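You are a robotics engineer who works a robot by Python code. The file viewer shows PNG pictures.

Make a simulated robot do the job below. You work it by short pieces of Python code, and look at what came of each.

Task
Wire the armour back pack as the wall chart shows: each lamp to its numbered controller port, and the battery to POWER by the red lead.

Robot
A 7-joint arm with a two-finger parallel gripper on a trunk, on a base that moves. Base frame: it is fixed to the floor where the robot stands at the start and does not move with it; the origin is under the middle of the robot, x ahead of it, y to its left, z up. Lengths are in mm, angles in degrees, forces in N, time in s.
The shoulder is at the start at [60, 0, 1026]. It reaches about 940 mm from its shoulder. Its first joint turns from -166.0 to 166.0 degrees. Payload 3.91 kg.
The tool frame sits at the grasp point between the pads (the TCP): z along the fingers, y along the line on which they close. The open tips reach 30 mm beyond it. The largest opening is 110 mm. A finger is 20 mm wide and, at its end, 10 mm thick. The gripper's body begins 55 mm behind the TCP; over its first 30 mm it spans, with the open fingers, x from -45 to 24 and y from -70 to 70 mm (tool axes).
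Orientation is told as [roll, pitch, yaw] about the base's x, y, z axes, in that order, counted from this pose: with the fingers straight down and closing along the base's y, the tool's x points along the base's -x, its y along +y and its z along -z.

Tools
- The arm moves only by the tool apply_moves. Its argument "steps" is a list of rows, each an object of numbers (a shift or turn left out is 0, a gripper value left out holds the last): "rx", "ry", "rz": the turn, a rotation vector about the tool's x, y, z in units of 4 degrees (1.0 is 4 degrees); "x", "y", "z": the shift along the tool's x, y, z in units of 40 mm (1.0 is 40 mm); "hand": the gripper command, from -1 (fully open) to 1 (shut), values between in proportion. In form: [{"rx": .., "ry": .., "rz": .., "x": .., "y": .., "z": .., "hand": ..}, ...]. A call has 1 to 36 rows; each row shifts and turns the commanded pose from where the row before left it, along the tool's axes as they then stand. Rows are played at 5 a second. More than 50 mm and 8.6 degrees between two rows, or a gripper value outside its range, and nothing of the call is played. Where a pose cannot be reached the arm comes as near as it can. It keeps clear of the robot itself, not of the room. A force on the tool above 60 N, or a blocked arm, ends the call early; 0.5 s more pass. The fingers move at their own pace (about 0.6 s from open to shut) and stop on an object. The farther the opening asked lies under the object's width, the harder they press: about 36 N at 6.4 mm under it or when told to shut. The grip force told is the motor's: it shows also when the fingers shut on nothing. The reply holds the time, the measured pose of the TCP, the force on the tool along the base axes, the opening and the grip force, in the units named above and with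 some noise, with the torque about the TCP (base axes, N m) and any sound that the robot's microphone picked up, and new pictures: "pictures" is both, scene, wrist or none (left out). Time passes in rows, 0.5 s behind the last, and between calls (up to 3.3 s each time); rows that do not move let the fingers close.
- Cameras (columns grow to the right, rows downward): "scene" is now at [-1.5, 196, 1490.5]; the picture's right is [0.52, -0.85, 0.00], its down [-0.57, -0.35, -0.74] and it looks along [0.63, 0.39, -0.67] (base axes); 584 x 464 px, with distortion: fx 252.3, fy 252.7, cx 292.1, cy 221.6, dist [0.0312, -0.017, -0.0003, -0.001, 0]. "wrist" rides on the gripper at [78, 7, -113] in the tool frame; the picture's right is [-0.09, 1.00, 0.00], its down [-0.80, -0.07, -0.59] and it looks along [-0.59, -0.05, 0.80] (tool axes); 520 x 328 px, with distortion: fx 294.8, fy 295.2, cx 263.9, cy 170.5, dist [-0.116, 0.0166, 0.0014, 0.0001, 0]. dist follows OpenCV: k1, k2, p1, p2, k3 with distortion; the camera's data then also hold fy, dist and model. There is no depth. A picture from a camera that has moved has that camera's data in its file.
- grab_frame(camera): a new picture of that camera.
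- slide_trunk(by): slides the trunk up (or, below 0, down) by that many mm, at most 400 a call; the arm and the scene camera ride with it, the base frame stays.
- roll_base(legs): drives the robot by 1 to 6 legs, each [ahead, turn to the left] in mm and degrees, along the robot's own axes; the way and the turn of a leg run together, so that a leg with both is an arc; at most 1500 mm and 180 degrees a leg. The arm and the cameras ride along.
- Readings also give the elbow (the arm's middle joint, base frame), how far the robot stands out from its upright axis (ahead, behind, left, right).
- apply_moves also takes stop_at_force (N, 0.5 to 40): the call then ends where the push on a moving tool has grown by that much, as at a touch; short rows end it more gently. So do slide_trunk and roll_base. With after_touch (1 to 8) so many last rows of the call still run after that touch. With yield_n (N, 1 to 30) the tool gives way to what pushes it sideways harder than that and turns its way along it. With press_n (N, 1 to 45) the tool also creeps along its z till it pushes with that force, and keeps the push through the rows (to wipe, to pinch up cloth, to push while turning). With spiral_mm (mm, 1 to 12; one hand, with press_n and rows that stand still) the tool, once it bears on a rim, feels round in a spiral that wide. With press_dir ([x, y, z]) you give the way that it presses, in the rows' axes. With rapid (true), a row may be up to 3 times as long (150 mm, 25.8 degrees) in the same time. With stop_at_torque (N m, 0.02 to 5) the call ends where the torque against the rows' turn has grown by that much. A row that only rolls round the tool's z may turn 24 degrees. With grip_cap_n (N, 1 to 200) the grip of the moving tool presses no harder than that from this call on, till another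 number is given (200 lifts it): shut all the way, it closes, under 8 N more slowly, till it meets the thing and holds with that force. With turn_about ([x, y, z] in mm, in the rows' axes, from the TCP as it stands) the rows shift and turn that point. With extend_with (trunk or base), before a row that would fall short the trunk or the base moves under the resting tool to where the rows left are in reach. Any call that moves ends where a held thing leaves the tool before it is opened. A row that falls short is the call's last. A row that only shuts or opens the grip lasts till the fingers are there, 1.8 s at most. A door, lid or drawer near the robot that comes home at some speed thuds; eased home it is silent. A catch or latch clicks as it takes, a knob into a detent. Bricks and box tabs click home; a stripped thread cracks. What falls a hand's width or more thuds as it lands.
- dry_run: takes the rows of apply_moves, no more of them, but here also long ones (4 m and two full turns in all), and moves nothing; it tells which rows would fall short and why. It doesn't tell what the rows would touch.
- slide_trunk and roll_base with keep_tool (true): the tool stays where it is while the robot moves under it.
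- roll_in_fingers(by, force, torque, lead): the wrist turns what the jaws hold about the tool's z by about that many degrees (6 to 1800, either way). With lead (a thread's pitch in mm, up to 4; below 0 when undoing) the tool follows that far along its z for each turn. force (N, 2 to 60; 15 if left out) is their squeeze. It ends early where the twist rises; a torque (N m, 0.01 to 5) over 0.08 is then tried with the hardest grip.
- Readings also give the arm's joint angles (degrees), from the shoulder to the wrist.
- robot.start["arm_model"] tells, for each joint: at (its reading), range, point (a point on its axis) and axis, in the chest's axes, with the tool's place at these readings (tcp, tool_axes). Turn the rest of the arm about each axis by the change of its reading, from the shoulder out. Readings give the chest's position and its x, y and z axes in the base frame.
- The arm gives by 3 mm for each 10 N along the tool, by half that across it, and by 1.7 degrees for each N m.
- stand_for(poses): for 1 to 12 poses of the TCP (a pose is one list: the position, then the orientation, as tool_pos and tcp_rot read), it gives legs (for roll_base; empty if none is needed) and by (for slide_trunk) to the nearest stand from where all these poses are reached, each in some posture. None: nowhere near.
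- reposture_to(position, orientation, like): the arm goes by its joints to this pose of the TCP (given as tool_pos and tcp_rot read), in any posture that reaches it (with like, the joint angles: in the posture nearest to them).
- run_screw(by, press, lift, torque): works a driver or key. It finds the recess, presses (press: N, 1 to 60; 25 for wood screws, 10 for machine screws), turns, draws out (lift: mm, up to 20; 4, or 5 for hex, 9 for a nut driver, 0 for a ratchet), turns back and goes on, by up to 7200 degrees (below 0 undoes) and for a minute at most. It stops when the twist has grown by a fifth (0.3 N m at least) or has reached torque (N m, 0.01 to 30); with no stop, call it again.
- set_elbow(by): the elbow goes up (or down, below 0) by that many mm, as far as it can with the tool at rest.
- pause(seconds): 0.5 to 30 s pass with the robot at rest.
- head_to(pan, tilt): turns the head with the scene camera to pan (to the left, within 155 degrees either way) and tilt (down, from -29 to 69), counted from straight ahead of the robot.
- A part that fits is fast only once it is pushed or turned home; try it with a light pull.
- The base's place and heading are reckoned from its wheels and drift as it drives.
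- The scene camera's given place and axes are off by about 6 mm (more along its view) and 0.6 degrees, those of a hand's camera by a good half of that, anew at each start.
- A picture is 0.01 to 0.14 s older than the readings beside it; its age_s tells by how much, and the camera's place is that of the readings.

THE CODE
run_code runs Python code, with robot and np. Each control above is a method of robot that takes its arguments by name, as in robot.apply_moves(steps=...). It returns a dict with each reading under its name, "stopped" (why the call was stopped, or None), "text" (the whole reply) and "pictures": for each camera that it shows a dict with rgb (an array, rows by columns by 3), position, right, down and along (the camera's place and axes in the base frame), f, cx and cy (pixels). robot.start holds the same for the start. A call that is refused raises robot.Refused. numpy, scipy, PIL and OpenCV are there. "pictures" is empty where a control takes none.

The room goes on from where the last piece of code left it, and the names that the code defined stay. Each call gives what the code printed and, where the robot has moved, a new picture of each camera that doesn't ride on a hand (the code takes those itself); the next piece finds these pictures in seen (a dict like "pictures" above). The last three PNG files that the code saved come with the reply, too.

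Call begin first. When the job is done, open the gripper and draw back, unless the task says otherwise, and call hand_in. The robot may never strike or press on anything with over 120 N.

Request:
begin()

```text
The code runs in /workdir/runs/start0.
time: 0.0
tool_pos: [472.5, -78.2, 1215.7]
tcp_rot: [-0.1, 0.0, 0.0]
force: [0.2, 0.1, -0.4]
torque: [-0.02, 0.01, 0.01]
gripper_width: 110.1
grip_force: 0.0
joint angles: [9.7, 4.8, -1.0, 88.4, 0.1, 86.8, -10.7]
elbow: [130.8, -13.2, 1403.3]
trunk travel left (down, up): [-471.0, 139.0]
robot x, y, heading: [3.1, -2.6, 0.1]
stands out: [519.0, 250.0, 279.0, 258.0]
chest position: [0.5, -0.0, 1026.3]
chest axes: [[1.0, 0.0, 0.0], [0.0, 1.0, -0.0001], [0.0, 0.0001, 1.0]]
head pan, tilt: [31.4, 42.0]
at 0 s; pictures: scene
```

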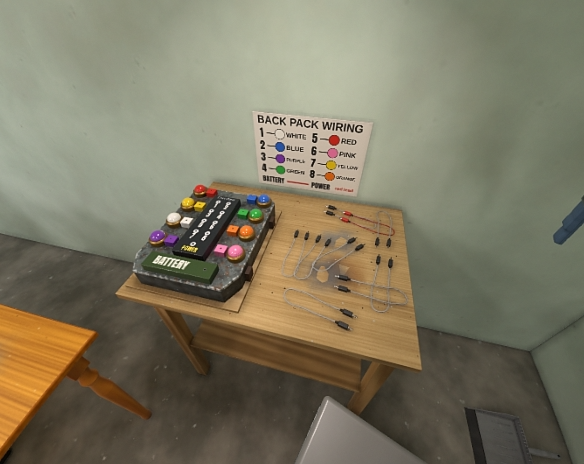

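```python
import numpy as np, cv2
from PIL import Image
s=robot.start
for k,v in s.items():
    if k!='pictures': print(k, v)
for c,p in s['pictures'].items():
    print(c,{k:v for k,v in p.items() if k!='rgb'})
im=s['pictures']['scene']['rgb']
Image.fromarray(im[90:380,100:440]).resize((1360,1160),Image.LANCZOS).save('a.png')
r=robot.grab_frame(camera='wrist')
print(r.keys())
p=r['pictures']['wrist']
print({k:v for k,v in p.items() if k!='rgb'})
Image.fromarray(p['rgb']).resize((1040,656),Image.LANCZOS).save('w.png')
```

```text
stopped None
text time: 0.0
tool_pos: [472.5, -78.2, 1215.7]
tcp_rot: [-0.1, 0.0, 0.0]
force: [0.2, 0.1, -0.4]
torque: [-0.02, 0.01, 0.01]
gripper_width: 110.1
grip_force: 0.0
joint angles: [9.7, 4.8, -1.0, 88.4, 0.1, 86.8, -10.7]
elbow: [130.8, -13.2, 1403.3]
trunk travel left (down, up): [-471.0, 139.0]
robot x, y, heading: [3.1, -2.6, 0.1]
stands out: [519.0, 250.0, 279.0, 258.0]
chest position: [0.5, -0.0, 1026.3]
chest axes: [[1.0, 0.0, 0.0], [0.0, 1.0, -0.0001], [0.0, 0.0001, 1.0]]
head pan, tilt: [31.4, 42.0]
time 0.0
tool_pos [472.5, -78.2, 1215.7]
tcp_rot [-0.1, 0.0, 0.0]
force [0.2, 0.1, -0.4]
torque [-0.02, 0.01, 0.01]
gripper_width 110.1
grip_force 0.0
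joint angles [9.7, 4.8, -1.0, 88.4, 0.1, 86.8, -10.7]
elbow [130.8, -13.2, 1403.3]
trunk travel left (down, up) [-471.0, 139.0]
robot x, y, heading [3.1, -2.6, 0.1]
stands out [519.0, 250.0, 279.0, 258.0]
chest position [0.5, -0.0, 1026.3]
chest axes [[1.0, 0.0, 0.0], [0.0, 1.0, -0.0001], [0.0, 0.0001, 1.0]]
head pan, tilt [31.4, 42.0]
arm_model {'at': [9.73, 4.79, -0.99, 88.39, 0.08, 86.81, -10.72], 'range': [[-164.0, 164.0], [-84.0, 118.0], [-147.0, 147.0], [2.0, 147.0], [-164.0, 164.0], [-115.0, 115.0], [-172.0, 172.0]], 'point': [[60.0, 0.0, -159.9], [60.0, -0.1, 0.1], [69.4, -1.7, 113.7], [128.3, -12.5, 375.6], [240.2, -33.6, 407.1], [473.7, -77.8, 393.9], [473.7, -77.8, 323.9]], 'axis': [[0.0, 0.0001, -1.0], [0.169, 0.9856, 0.0001], [0.0823, -0.0142, 0.9965], [0.1859, 0.9826, -0.0014], [0.981, -0.1857, -0.0555], [0.186, 0.9826, 0.0], [0.0, 0.0, -1.0]], 'slides': [False, False, False, False, False, False, False], 'tcp': [473.7, -77.8, 188.9], 'tool_axes': [[-1.0, 0.0, 0.0], [0.0, 1.0, 0.0], [0.0, 0.0, -1.0]]}
scene {'position': array([  -1.5,  196. , 1490.5]), 'right': array([ 0.5218, -0.8531,  0.    ]), 'down': array([-0.5712, -0.3494, -0.7427]), 'along': array([ 0.6336,  0.3875, -0.6696]), 'f': 252.3, 'cx': 292.1, 'cy': 221.6, 'fy': 252.7, 'dist': array([ 0.0312, -0.017 , -0.0003, -0.001 ,  0.    ]), 'model': 'radial', 'age_s': 0.114}
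wrist {'position': array([ 395.9,  -69.7, 1328.7]), 'right': array([8.690e-02, 9.962e-01, 7.000e-04]), 'down': array([ 0.8012, -0.0703,  0.5943]), 'along': array([ 0.5921, -0.0511, -0.8042]), 'f': 294.8, 'cx': 263.9, 'cy': 170.5, 'fy': 295.2, 'dist': array([-1.16e-01,  1.66e-02,  1.40e-03,  1.00e-04,  0.00e+00]), 'model': 'radial', 'age_s': 0.118}
dict_keys(['stopped', 'text', 'taken', 'pictures'])
{'position': array([ 395.9,  -69.7, 1328.7]), 'right': array([8.690e-02, 9.962e-01, 7.000e-04]), 'down': array([ 0.8012, -0.0703,  0.5943]), 'along': array([ 0.5921, -0.0511, -0.8042]), 'f': 294.8, 'cx': 263.9, 'cy': 170.5, 'fy': 295.2, 'dist': array([-1.16e-01,  1.66e-02,  1.40e-03,  1.00e-04,  0.00e+00]), 'model': 'radial', 'age_s': 0.118}
at 0 s; pictures: a.png, w.png
```

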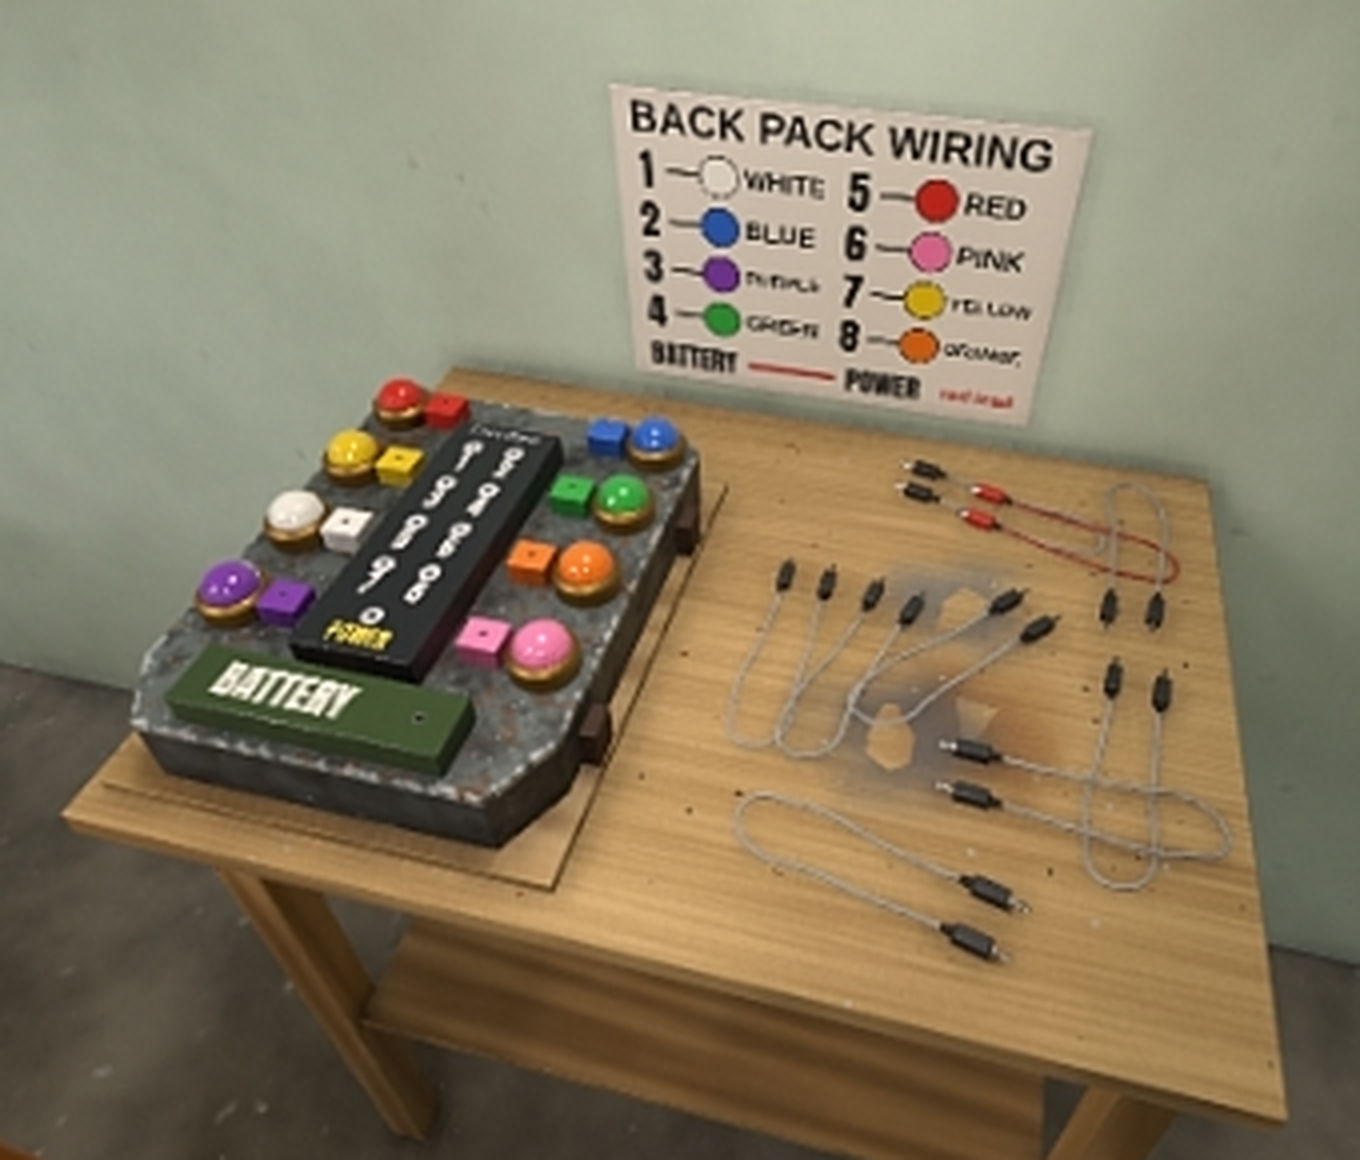

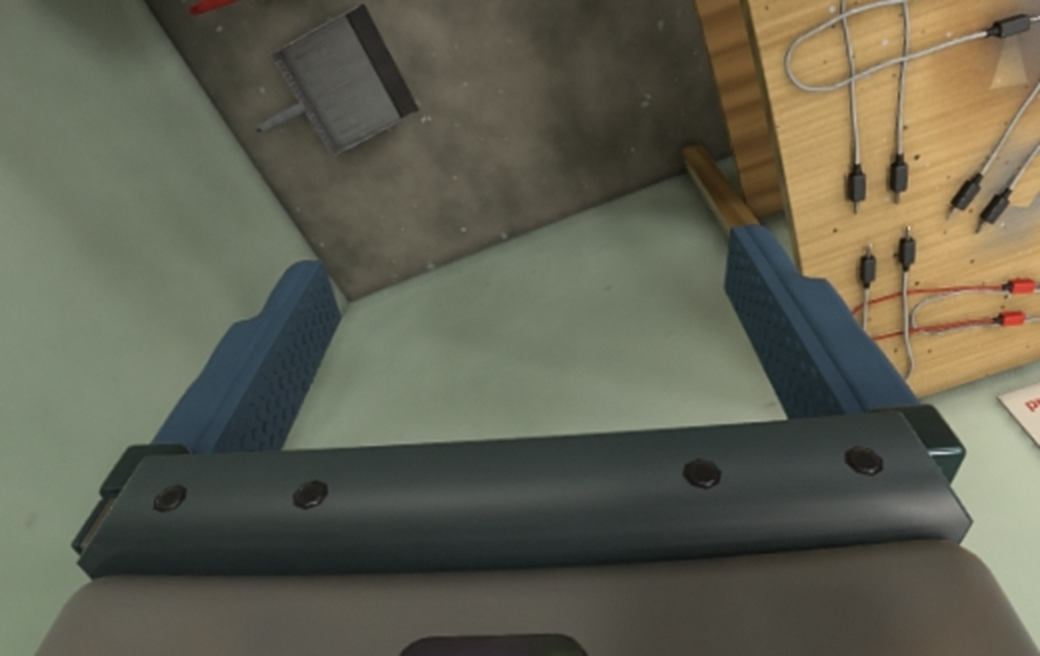

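```python
from scipy.spatial.transform import Rotation as Rot
np.set_printoptions(precision=2,suppress=True,linewidth=160)
def Kof(p): return np.array([[p['f'],0,p['cx']],[0,p.get('fy',p['f']),p['cy']],[0,0,1.]])
def Rc(p): return np.array([p['right'],p['down'],p['along']]).T
def ray(p,uv):
    n=cv2.undistortPointsIter(np.array([[uv]],float),Kof(p),np.array(p['dist']),None,None,(3,50,1e-9))[0,0]
    d=Rc(p)@np.array([n[0],n[1],1.]); return d/np.linalg.norm(d)
def onz(p,uv,z):
    d=ray(p,uv); o=np.array(p['position']); return o+d*(z-o[2])/d[2]
def proj(p,X):
    X=np.atleast_2d(np.array(X,float)); c=(X-np.array(p['position']))@Rc(p)
    return cv2.projectPoints(c,np.zeros(3),np.zeros(3),Kof(p),np.array(p['dist']))[0][:,0]
def tri(obs):
    A=np.zeros((3,3));b=np.zeros(3)
    for p,uv in obs:
        d=ray(p,uv);M=np.eye(3)-np.outer(d,d);A+=M;b+=M@np.array(p['position'])
    X=np.linalg.solve(A,b)
    return X,[float(np.linalg.norm(proj(p,X)[0]-uv)) for p,uv in obs]
S0=s['pictures']['scene'];W0=p
print(tri([(S0,(347.5,213.2)),(W0,(510,143))]))
print(tri([(S0,(344.5,219.5)),(W0,(506,159.5))]))
print(tri([(S0,(100+1162/4,90+692/4)),(W0,(857/2,186/2))]))
print(tri([(S0,(100+1114/4,90+680/4)),(W0,(899/2,175/2))]))
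```

```text
(array([711.11, 390.52, 880.04]), [2.5577752298016927, 5.0248293412771385])
(array([755.74, 414.4 , 837.09]), [3.85650545955782, 7.287947865935975])
(array([599.28, 197.03, 855.4 ]), [1.1065551834910894, 1.9910370968769142])
(array([590.32, 232.97, 856.57]), [1.090769406862034, 2.0050232960307195])
at 0 s; pictures: none, as the robot has not moved
```

```python
print(tri([(S0,(347.5,213.2)),(W0,(506,159.5))]))
print(tri([(S0,(344.5,219.5)),(W0,(510,143))]))
def A(u,v): return (100+u/4-0.375,90+v/4-0.375)
for n,uv in dict(FL=(65,815),FR=(1287,1118),BR=(1208,480),BL=(455,367),matFR=(555,888),matBR=(727,485),matFL=(103,783)).items():
    print(n,onz(S0,A(*uv),850))
for n,uv in dict(red=(447,403),yellow=(400,458),white=(346,522),purple=(285,594),blue=(607,431),green=(573,487),orange=(533,555),pink=(483,634),bat=(419,717),power=(372,615),p1=(472,447),p2=(513,455),p7=(381,564),p8=(430,573)).items():
    print(n,onz(S0,A(*uv),925))
```

```text
(array([753.35, 405.08, 859.22]), [0.7161217888459068, 1.3662927661733908])
(array([715.35, 401.26, 856.13]), [0.5509377296937501, 1.055610075275774])
FL [ 81.66 835.91 850.  ]
FR [329.92  51.93 850.  ]
BR [892.86 231.44 850.  ]
BL [ 650.78 1017.45  850.  ]
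matFR [218.64 501.   850.  ]
matBR [636.57 636.24 850.  ]
matFL [111.45 837.96 850.  ]
red [524.33 882.76 925.  ]
yellow [439.75 856.69 925.  ]
white [354.68 829.76 925.  ]
purple [272.38 803.79 925.  ]
blue [569.36 723.62 925.  ]
green [489.24 697.97 925.  ]
orange [405.4  670.01 925.  ]
pink [320.85 644.42 925.  ]
bat [241.25 628.21 925.  ]
power [291.59 729.63 925.  ]
p1 [485.54 813.27 925.  ]
p2 [496.12 773.4  925.  ]
p7 [334.27 766.4  925.  ]
p8 [347.16 725.62 925.  ]
at 0 s; pictures: none, as the robot has not moved
```

```python
ims=[];HP=[]
for pan,tilt in [(90,55),(0,65),(-70,55),(150,55)]:
    r=robot.head_to(pan=pan,tilt=tilt); HP.append(r['pictures']['scene']); ims.append(HP[-1]['rgb'])
Image.fromarray(np.vstack([np.hstack(ims[:2]),np.hstack(ims[2:])])).save('a.png')
r=robot.head_to(pan=31,tilt=50)
print(r['text'])
```

```text
time: 11.5
tool_pos: [472.5, -78.3, 1215.7]
tcp_rot: [-0.1, 0.0, 0.0]
force: [1.3, -0.9, -0.4]
torque: [0.01, -0.01, -0.01]
gripper_width: 110.1
grip_force: 0.1
joint angles: [9.7, 4.8, -1.0, 88.4, 0.1, 86.8, -10.7]
elbow: [130.8, -13.2, 1403.3]
trunk travel left (down, up): [-471.0, 139.0]
robot x, y, heading: [3.1, -2.6, 0.1]
stands out: [519.0, 250.0, 277.0, 258.0]
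chest position: [0.5, -0.0, 1026.3]
chest axes: [[1.0, 0.0, 0.0], [0.0, 1.0, -0.0001], [0.0, 0.0001, 1.0]]
head pan, tilt: [31.0, 50.0]
at 11 s; pictures: scene, a.png
```

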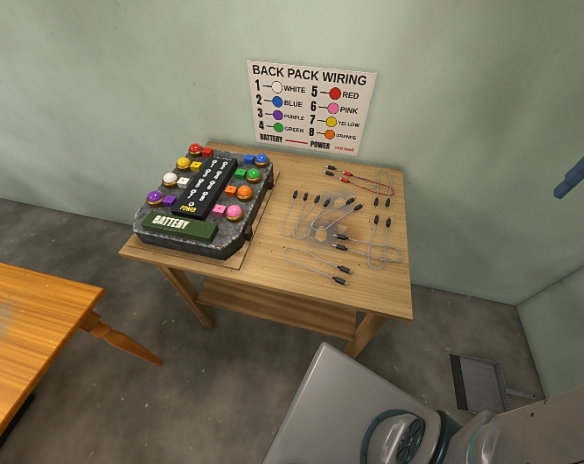

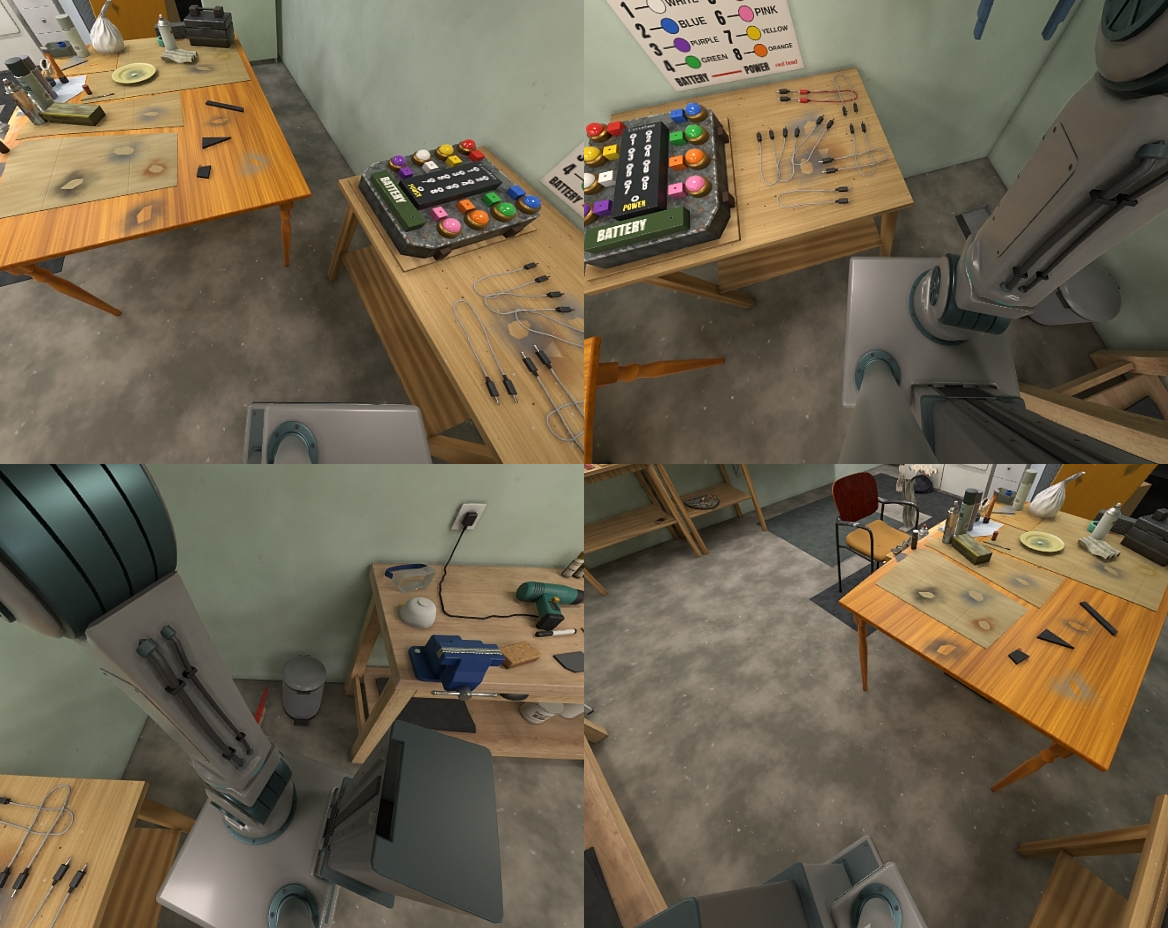

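```python
S1=r['pictures']['scene']
print('orange legs',onz(HP[0],(120,314),0),onz(HP[0],(287,266),0),onz(HP[3],(991-584,791-464),0),onz(HP[3],(864-584,690-464),0))
for z in (700,750,800):
    print(z,onz(HP[0],(310,195),z),onz(HP[3],(1107-584,771-464),z),onz(HP[3],(839-584,603-464),z), onz(S1,(103,290),z))
print('bench', onz(HP[2],(357,762-464),0), onz(HP[2],(398,686-464),900), onz(HP[2],(583,695-464),900), onz(HP[2],(372,563-464),900))
for z in (300,500,600,700,750):
    print('deck',z,onz(HP[1],(850-584,258),z),onz(HP[1],(843-584,405),z))
print('table legs',onz(S1,(210,326),0),onz(S1,(350,358),0))
print('wall corner',onz(S1,(515,305),0),onz(S1,(415,285),0),onz(S1,(0,199),0))
for q in HP+[S1]: print(q['position'])
```

```text
orange legs [-1041.34   621.37     0.  ] [-109.82  911.55    0.  ] [-108.7   895.32    0.  ] [-1042.03   608.62     0.  ]
700 [ -5.44 895.49 700.  ] [  5.81 899.84 700.  ] [-1116.71   544.12   700.  ] [-11.99 904.02 700.  ]
750 [-10.05 852.08 750.  ] [ -3.75 853.7  750.  ] [-1053.55   521.03   750.  ] [-11.69 858.28 750.  ]
800 [-14.66 808.68 800.  ] [-13.31 807.57 800.  ] [-990.4   497.94  800.  ] [-11.39 812.53 800.  ]
bench [-242.15 -504.52    0.  ] [-187.63 -394.31  900.  ] [-654.14 -533.48  900.  ] [ -12.12 -987.61  900.  ]
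deck 300 [336.22 274.88 300.  ] [-232.49  273.48  300.  ]
deck 500 [275.92 253.37 500.  ] [-194.7   252.22  500.  ]
deck 600 [245.78 242.62 600.  ] [-175.81  241.59  600.  ]
deck 700 [215.63 231.87 700.  ] [-156.92  230.96  700.  ]
deck 750 [200.56 226.5  750.  ] [-147.47  225.65  750.  ]
table legs [157.27 831.1    0.  ] [413.23  90.19   0.  ]
wall corner [1183.34 -636.61    0.  ] [1007.41  -99.8     0.  ] [  35.27 2987.54    0.  ]
[ -76.6  225.5 1471.8]
[ -13.4  150.2 1459.7]
[ -50.6   79.3 1471.8]
[-141.8  187.7 1471.8]
[  -7.3  191.7 1478.6]
at 11 s; pictures: none, as the robot has not moved
```

```python
r=robot.roll_base(legs=[[-110,0],[0,107.5]])
print(r['text'])
```

```text
time: 17.0
tool_pos: [-212.7, 469.1, 1215.2]
tcp_rot: [0.0, 0.0, 111.7]
force: [0.0, 0.5, 0.7]
torque: [0.0, -0.01, -0.01]
gripper_width: 110.1
grip_force: 0.0
joint angles: [9.7, 4.8, -1.0, 88.5, 0.0, 86.7, -10.7]
elbow: [-144.3, 123.6, 1403.1]
trunk travel left (down, up): [-471.0, 139.0]
robot x, y, heading: [-108.5, -1.3, 111.7]
stands out: [519.0, 259.0, 277.0, 258.0]
chest position: [-109.0, -0.0, 1025.3]
chest axes: [[-0.3704, 0.9289, 0.0], [-0.9289, -0.3704, -0.0001], [-0.0001, -0.0001, 1.0]]
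head pan, tilt: [31.0, 50.0]
at 17 s; pictures: scene
```

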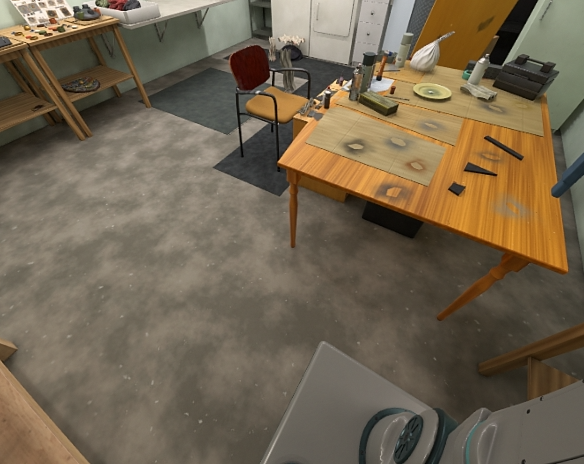

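```python
r=robot.roll_base(legs=[[340,0],[0,-91]])
print(r['text'])
r=robot.head_to(pan=0,tilt=50)
```

```text
time: 22.9
tool_pos: [248.9, 355.6, 1214.1]
tcp_rot: [0.0, 0.0, 16.2]
force: [0.1, -0.1, -1.3]
torque: [0.01, 0.01, 0.04]
gripper_width: 110.1
grip_force: 0.1
joint angles: [9.8, 4.7, -1.0, 88.7, 0.1, 86.6, -10.8]
elbow: [-100.0, 321.7, 1402.1]
trunk travel left (down, up): [-471.0, 139.0]
robot x, y, heading: [-225.3, 301.2, 16.0]
stands out: [518.0, 257.0, 277.0, 258.0]
chest position: [-227.5, 299.0, 1026.2]
chest axes: [[0.9605, 0.2784, 0.0], [-0.2784, 0.9605, 0.0], [0.0, 0.0, 1.0]]
head pan, tilt: [31.0, 50.0]
at 24 s; pictures: scene
```

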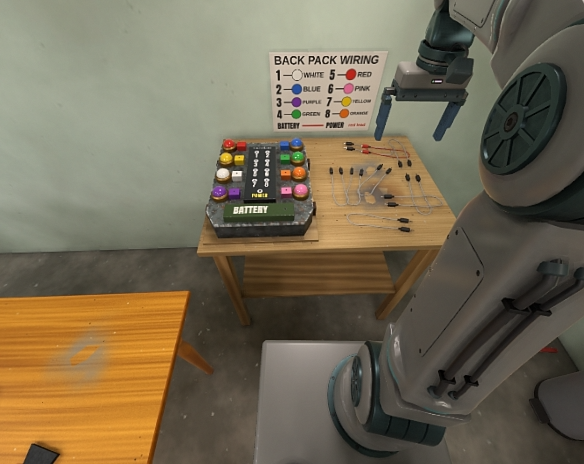

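```python
S=r['pictures']['scene']
Image.fromarray(S['rgb'][120:360,180:470]).resize((1160,960),Image.LANCZOS).save('a.png')
def toR(X,r):
    c=np.array(r['chest position']);ax=np.array(r['chest axes']);d=ax@(X-c);d[2]=X[2];return d
for n,uv,z in [('FL',(196,254),850),('FR',(441,248),850),('legL',(246,326),0),('legR',(381,319),0),('shelfL',(241,296),250),('shelfR',(390,291),250),('deck',(263,341),300),('orange',(190,291),750)]:
    X=onz(S,uv,z);print(n,X,toR(X,r))
```

```text
FL [ 44.23 826.48 850.  ] [407.84 431.01 850.  ]
FR [266.63 138.43 850.  ] [ 429.91 -291.77  850.  ]
legL [113.52 825.54   0.  ] [474.14 410.9    0.  ]
legR [367.1   95.14   0.  ] [ 514.36 -361.24    0.  ]
shelfL [178.48 843.42 250.  ] [541.51 409.97 250.  ]
shelfR [418.1  118.32 250.  ] [ 569.8 -353.2  250. ]
deck [ -0.86 652.5  300.  ] [316.1  276.52 300.  ]
orange [-29.71 836.32 750.  ] [339.57 461.06 750.  ]
at 24 s; pictures: a.png
```

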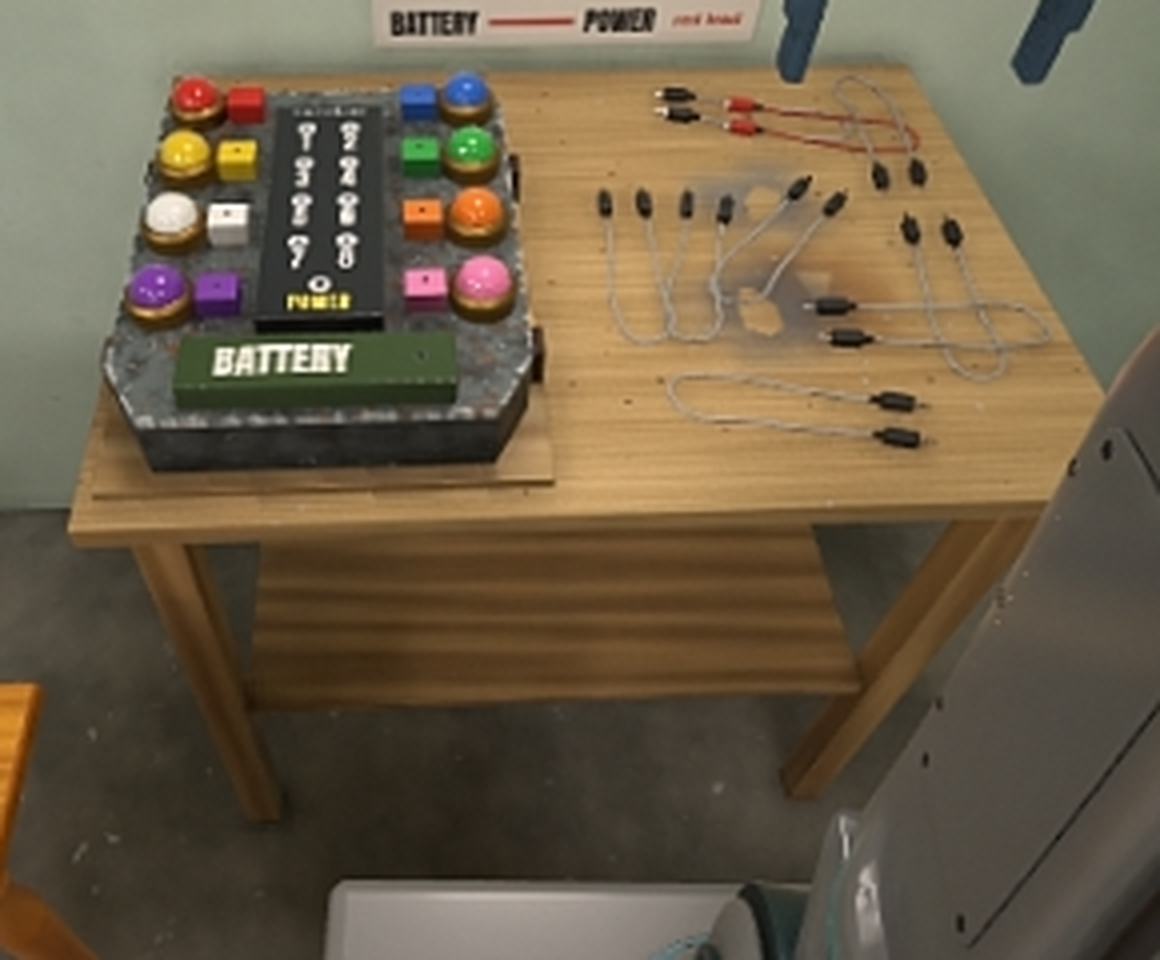

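```python
r=robot.roll_base(legs=[[60,1.5]])
print(r['text'])
LAST=r
R0=np.diag([-1.,1.,-1.])
def rpy2R(rpy): return Rot.from_euler('xyz',rpy,degrees=True).as_matrix()@R0
def R2rpy(R): return Rot.from_matrix(R@R0.T).as_euler('xyz',degrees=True)
print(rpy2R(r['tcp_rot']))
g=robot.grab_frame(camera='wrist');print(g['text'],g['taken'])
W=g['pictures']['wrist']
Rt=rpy2R(r['tcp_rot']);print(Rt.T@(W['position']-np.array(r['tool_pos'])));print(Rt.T@Rc(W))
Image.fromarray(W['rgb']).resize((1040,656),Image.LANCZOS).save('w.png')
```

```text
time: 25.5
tool_pos: [304.3, 385.9, 1213.4]
tcp_rot: [0.0, 0.0, 17.7]
force: [0.4, 0.8, -0.1]
torque: [0.0, -0.04, 0.01]
gripper_width: 110.1
grip_force: 0.0
joint angles: [9.7, 4.7, -1.0, 88.7, 0.1, 86.7, -10.8]
elbow: [-43.4, 342.4, 1403.0]
trunk travel left (down, up): [-471.0, 139.0]
robot x, y, heading: [-170.7, 318.2, 17.8]
stands out: [519.0, 258.0, 258.0, 258.0]
chest position: [-169.9, 316.3, 1025.2]
chest axes: [[0.9529, 0.3034, -0.0003], [-0.3034, 0.9529, -0.0001], [0.0003, 0.0002, 1.0]]
head pan, tilt: [0.1, 50.0]
[[-0.95 -0.3   0.  ]
 [-0.3   0.95  0.  ]
 [ 0.    0.   -1.  ]]
taken 
[  77.82    6.78 -113.8 ]
[[-0.09 -0.8  -0.59]
 [ 1.   -0.07 -0.05]
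 [ 0.   -0.59  0.8 ]]
at 26 s; pictures: scene, w.png
```

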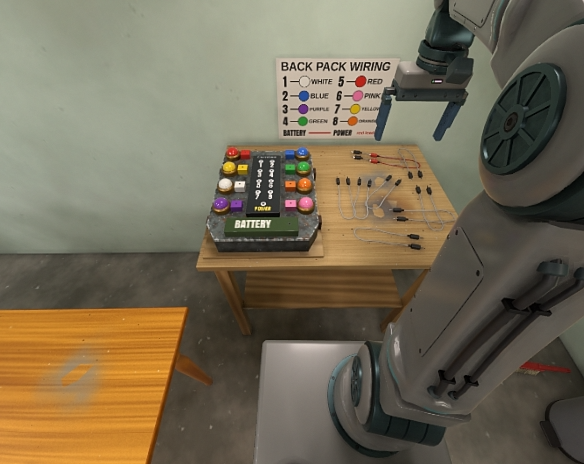

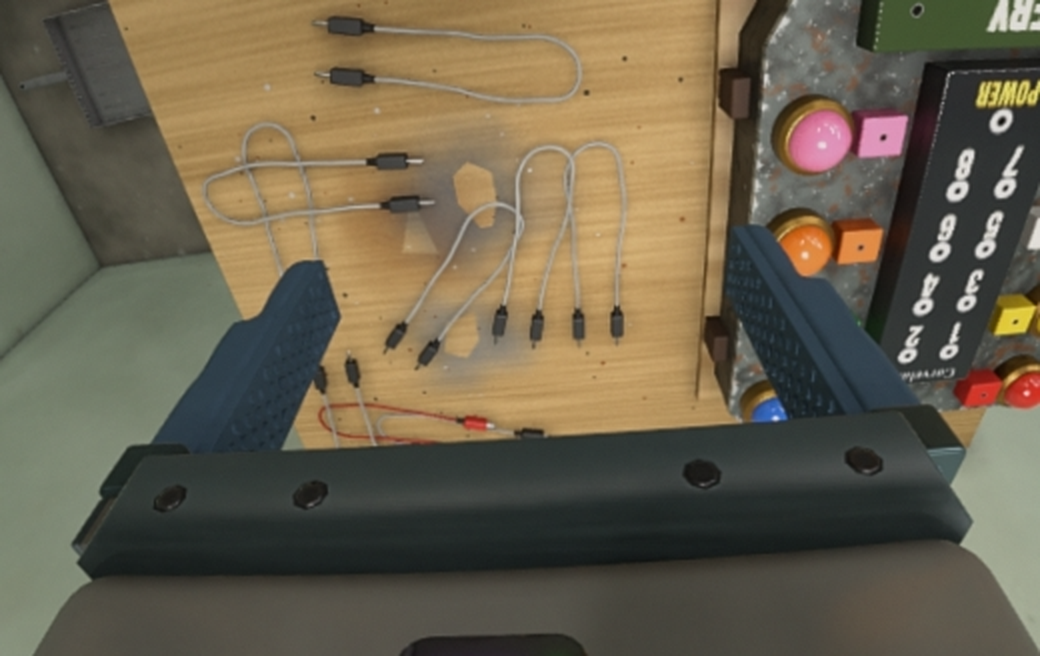

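```python
HEAD=17.7
RW=Rot.from_euler('z',HEAD,degrees=True).as_matrix(); OW=np.array([-170.3,317.2,0.])
def W2B(X): return RW@np.array(X,float)+OW
def B2W(X): return RW.T@(np.array(X,float)-OW)
def Ori(psi,al,roll=0):
    return Rot.from_euler('z',psi,degrees=True).as_matrix()@Rot.from_euler('y',-al,degrees=True).as_matrix()@Rot.from_euler('x',roll,degrees=True).as_matrix()@R0
def poseof(r): return B2W(r['tool_pos']),RW.T@rpy2R(r['tcp_rot'])
def pose(): return poseof(LAST)
def upd(r):
    global LAST
    if 'tool_pos' in r: LAST=r
    return r
def mkrows(p0,Ra,wps,mm=30,deg=7):
    rows=[];p=np.array(p0,float);R=Ra.copy()
    for (p1,R1) in wps:
        p1=np.array(p1,float)
        w=Rot.from_matrix(R.T@R1).as_rotvec()
        n=int(max(1,np.ceil(np.linalg.norm(p1-p)/mm),np.ceil(np.degrees(np.linalg.norm(w))/deg)))
        d=(p1-p)/n;dw=w/n
        for i in range(n):
            t=R.T@d/40;q=np.degrees(dw)/4
            rows.append(dict(x=float(t[0]),y=float(t[1]),z=float(t[2]),rx=float(q[0]),ry=float(q[1]),rz=float(q[2])))
            R=R@Rot.from_rotvec(dw).as_matrix()
        p=p1;R=R1.copy()
    return rows
def hval(w): return float(np.clip(1-2*w/110,-1,1))
def stat(r=None,tag=''):
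    r=r or LAST;p,R=poseof(r)
    h=R[:,1];psi=np.degrees(np.arctan2(-h[0],h[1]));hh=np.array([np.cos(np.radians(psi)),np.sin(np.radians(psi)),0])
    al=np.degrees(np.arctan2(R[:,2]@hh,-R[2,2]))
    print(tag,'t',r['time'],'p',p.round(1),'psi %.1f al %.1f'%(psi,al),'F',(RW.T@np.array(r['force'])).round(1),'w',r['gripper_width'],'g',r['grip_force'],'q',np.round(r['joint angles']).astype(int),'stop',r['stopped'])
    ex=[l for l in r['text'].split('\n') if l.split(':')[0] not in ('time','tool_pos','tcp_rot','force','torque','gripper_width','grip_force','joint angles','elbow','trunk travel left (down, up)','robot x, y, heading','stands out','chest position','chest axes','head pan, tilt')]
    if ex: print('   ',ex)
def path(wps,mm=30,deg=7,w=None,quiet=False,**kw):
    p0,Ra=pose();rows=mkrows(p0,Ra,wps,mm,deg)
    if w is not None: rows[0]['hand']=hval(w)
    for i in range(0,len(rows),36):
        r=upd(robot.apply_moves(steps=rows[i:i+36],**kw))
        if r['stopped']: break
    if not quiet or r['stopped']: stat(r)
    return r
def go(p,R=None,**kw):
    return path([(p,pose()[1] if R is None else R)],**kw)
def hand(w,n=3,quiet=False,**kw):
    r=upd(robot.apply_moves(steps=[dict(hand=hval(w))]+[dict(x=0)]*(n-1),**kw))
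    if not quiet: stat(r)
    return r
def camW(p):
    q=dict(p);q['position']=B2W(p['position'])
    for k in('right','down','along'): q[k]=RW.T@np.array(p[k])
    return q
PICS=[]
def snap(cam='wrist'):
    q=camW(robot.grab_frame(camera=cam)['pictures'][cam]);q['cam']=cam;q['tool']=pose();q['id']=len(PICS);PICS.append(q);return q
def show(q,name='w.png',k=2,box=None):
    im=q['rgb'] if isinstance(q,dict) else q
    if box: im=im[box[1]:box[3],box[0]:box[2]]
    Image.fromarray(im).resize((int(im.shape[1]*k),int(im.shape[0]*k)),Image.LANCZOS).save(name)
def dry(wps,mm=30,deg=7):
    p0,Ra=pose();rows=mkrows(p0,Ra,wps,mm,deg)
    if len(rows)>36: rows=mkrows(p0,Ra,wps,mm*3,deg*3)
    return robot.dry_run(steps=rows)['text']
stat()
S=camW(r['pictures']['scene']);Wc=camW(W)
for n,a,b in [('pink',(290.5,201.5),(441.5,68.5)),('orange',(290.5,184),(430,123.5))]:
    print(n,tri([(S,a),(Wc,b)]))
print(dry([((600,250,1120),Ori(0,-15))]))
r=go((600,250,1120),Ori(0,-15))
q=snap();show(q)
```

```text
t 25.5 p [ 473.   -78.8 1213.4] psi -0.0 al 0.0 F [ 0.6  0.6 -0.1] w 110.1 g 0.0 q [ 10   5  -1  89   0  87 -11] stop None
pink (array([526.3 , 154.1 , 947.51]), [0.13020336187730525, 0.2969369673918394])
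orange (array([608.92, 155.67, 944.72]), [0.8717734343006882, 1.8680262462656663])
every row is in reach
 t 28.6 p [ 598.   249.1 1120.9] psi -0.1 al -15.1 F [-0.2 -0.5  0.2] w 110.1 g 0.0 q [-19  45  10  43   0 106  27] stop None
    ["joints allow a turn about the tool's z of: [160.0, -210.0]"]
at 29 s; pictures: scene, w.png
```

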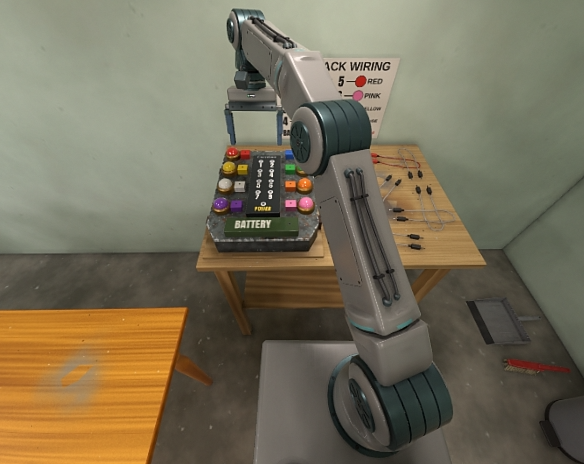

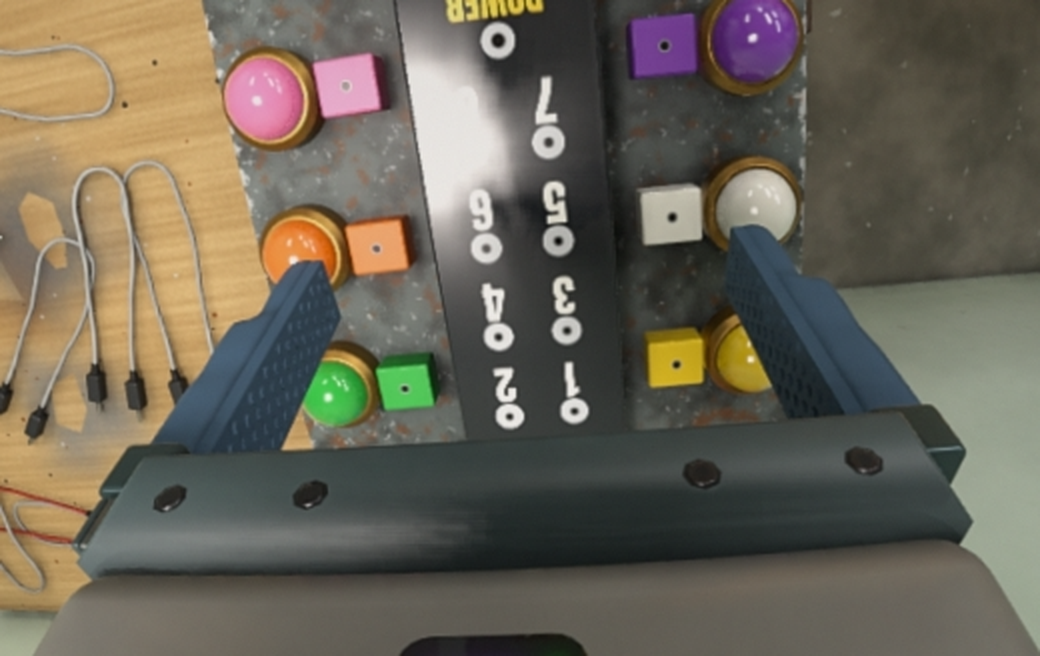

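```python
def sheet(qs,name='a.png',cols=3,k=1):
    ims=[q['rgb'] if isinstance(q,dict) else q for q in qs]
    while len(ims)%cols: ims.append(np.zeros_like(ims[0]))
    im=np.vstack([np.hstack(ims[i:i+cols]) for i in range(0,len(ims),cols)])
    Image.fromarray(im).resize((int(im.shape[1]*k),int(im.shape[0]*k)),Image.LANCZOS).save(name)
SV=[q]
for p_,ps,al in [((500,230,1070),0,-10),((600,240,1060),0,-5),((720,240,1070),0,0),((700,260,1070),90,0),((600,260,1070),90,-15),((500,220,1060),90,15),((520,240,1080),180,-30),((680,240,1080),180,-25),((600,240,1060),135,0),((620,240,1060),45,20),((560,220,1070),-60,0)]:
    r=go(p_,Ori(ps,al))
    if r['stopped']: break
    upd(robot.pause(seconds=0.5))
    SV.append(snap())
sheet(SV)
```

```text
t 29.8 p [ 502.3  230.3 1067.8] psi 0.1 al -9.7 F [ 0.4 -0.7 -0.3] w 110.1 g 0.2 q [-18  24  10  87   1  78  28] stop None
    ["joints allow a turn about the tool's z of: [160.0, -250.0]"]
 t 31.5 p [ 600.8  240.  1059.6] psi -0.2 al -5.4 F [-0.3  0.3  0.3] w 110.1 g 0.0 q [-19  38   8  66  -3  82  26] stop None
    ["joints allow a turn about the tool's z of: [160.0, -220.0]"]
 t 33.3 p [ 706.2  239.  1070. ] psi -0.1 al 0.1 F [0.7 0.3 0.3] w 110.1 g 0.0 q [-20  64   6  13  -6 103  21] stop None
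    ['out of reach, approached as far as the arm can: row 4 (row 4: the arm is stretched; short by 11.0 mm and 0.0 degrees)', "joints allow a turn about the tool's z of: [150.0, -190.0]"]
 t 36.2 p [ 702.1  253.3 1069.3] psi 62.4 al 0.4 F [-0.4  0.7 -0.2] w 110.1 g 0.0 q [-20  64  14  12 -13 104 -39] stop None
    ['out of reach, approached as far as the arm can: row 10 (row 10: the arm is stretched; short by 3.0 mm and 7.0 degrees)', "joints allow a turn about the tool's z of: [210.0, -130.0]"]
 t 38.1 p [ 600.3  261.  1068.7] psi 90.1 al -15.1 F [-0.3 -0.3 -0.4] w 110.1 g 0.0 q [-24  40  13  60 -21  89 -54] stop None
    ["joints allow a turn about the tool's z of: [250.0, -130.0]"]
 t 40.0 p [ 499.2  217.6 1063.8] psi 90.1 al 14.6 F [0.9 0.3 0.1] w 110.1 g 0.1 q [ -2  17  23 100   8  59 -70] stop None
    ["joints allow a turn about the tool's z of: [250.0, -160.0]"]
 t 43.9 p [ 520.5  240.7 1081.5] psi -179.7 al -29.8 F [-0.2  0.2 -0.9] w 110.1 g 0.1 q [  -8   12   30  108  -36   42 -122] stop None
    ["joints allow a turn about the tool's z of: [300.0, -70.0]"]
 t 46.0 p [ 680.5  240.4 1080.7] psi 179.8 al -25.2 F [-0.2 -0.7 -0.7] w 110.1 g 0.1 q [  -7   36   29   72  -34   56 -137] stop None
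    ["joints allow a turn about the tool's z of: [360.0, -40.0]"]
 t 48.6 p [ 602.1  239.8 1062.1] psi 135.2 al 0.3 F [-0.   0.6  0.4] w 110.1 g 0.0 q [  -9   36   25   71  -15   76 -102] stop None
    ["joints allow a turn about the tool's z of: [300.0, -80.0]"]
 t 52.3 p [ 618.3  241.  1059.7] psi 44.9 al 20.0 F [-0.2 -0.9  0.1] w 110.1 g 0.1 q [-13  27  10  85   4  50 -25] stop None
    ["joints allow a turn about the tool's z of: [220.0, -190.0]"]
 t 56.4 p [ 557.5  218.5 1069.7] psi -60.2 al 0.1 F [ 0.   0.1 -0.6] w 110.1 g 0.0 q [-34  26 -14  83   7  71  79] stop None
    ["joints allow a turn about the tool's z of: [130.0, -300.0]"]
at 57 s; pictures: scene, a.png
```

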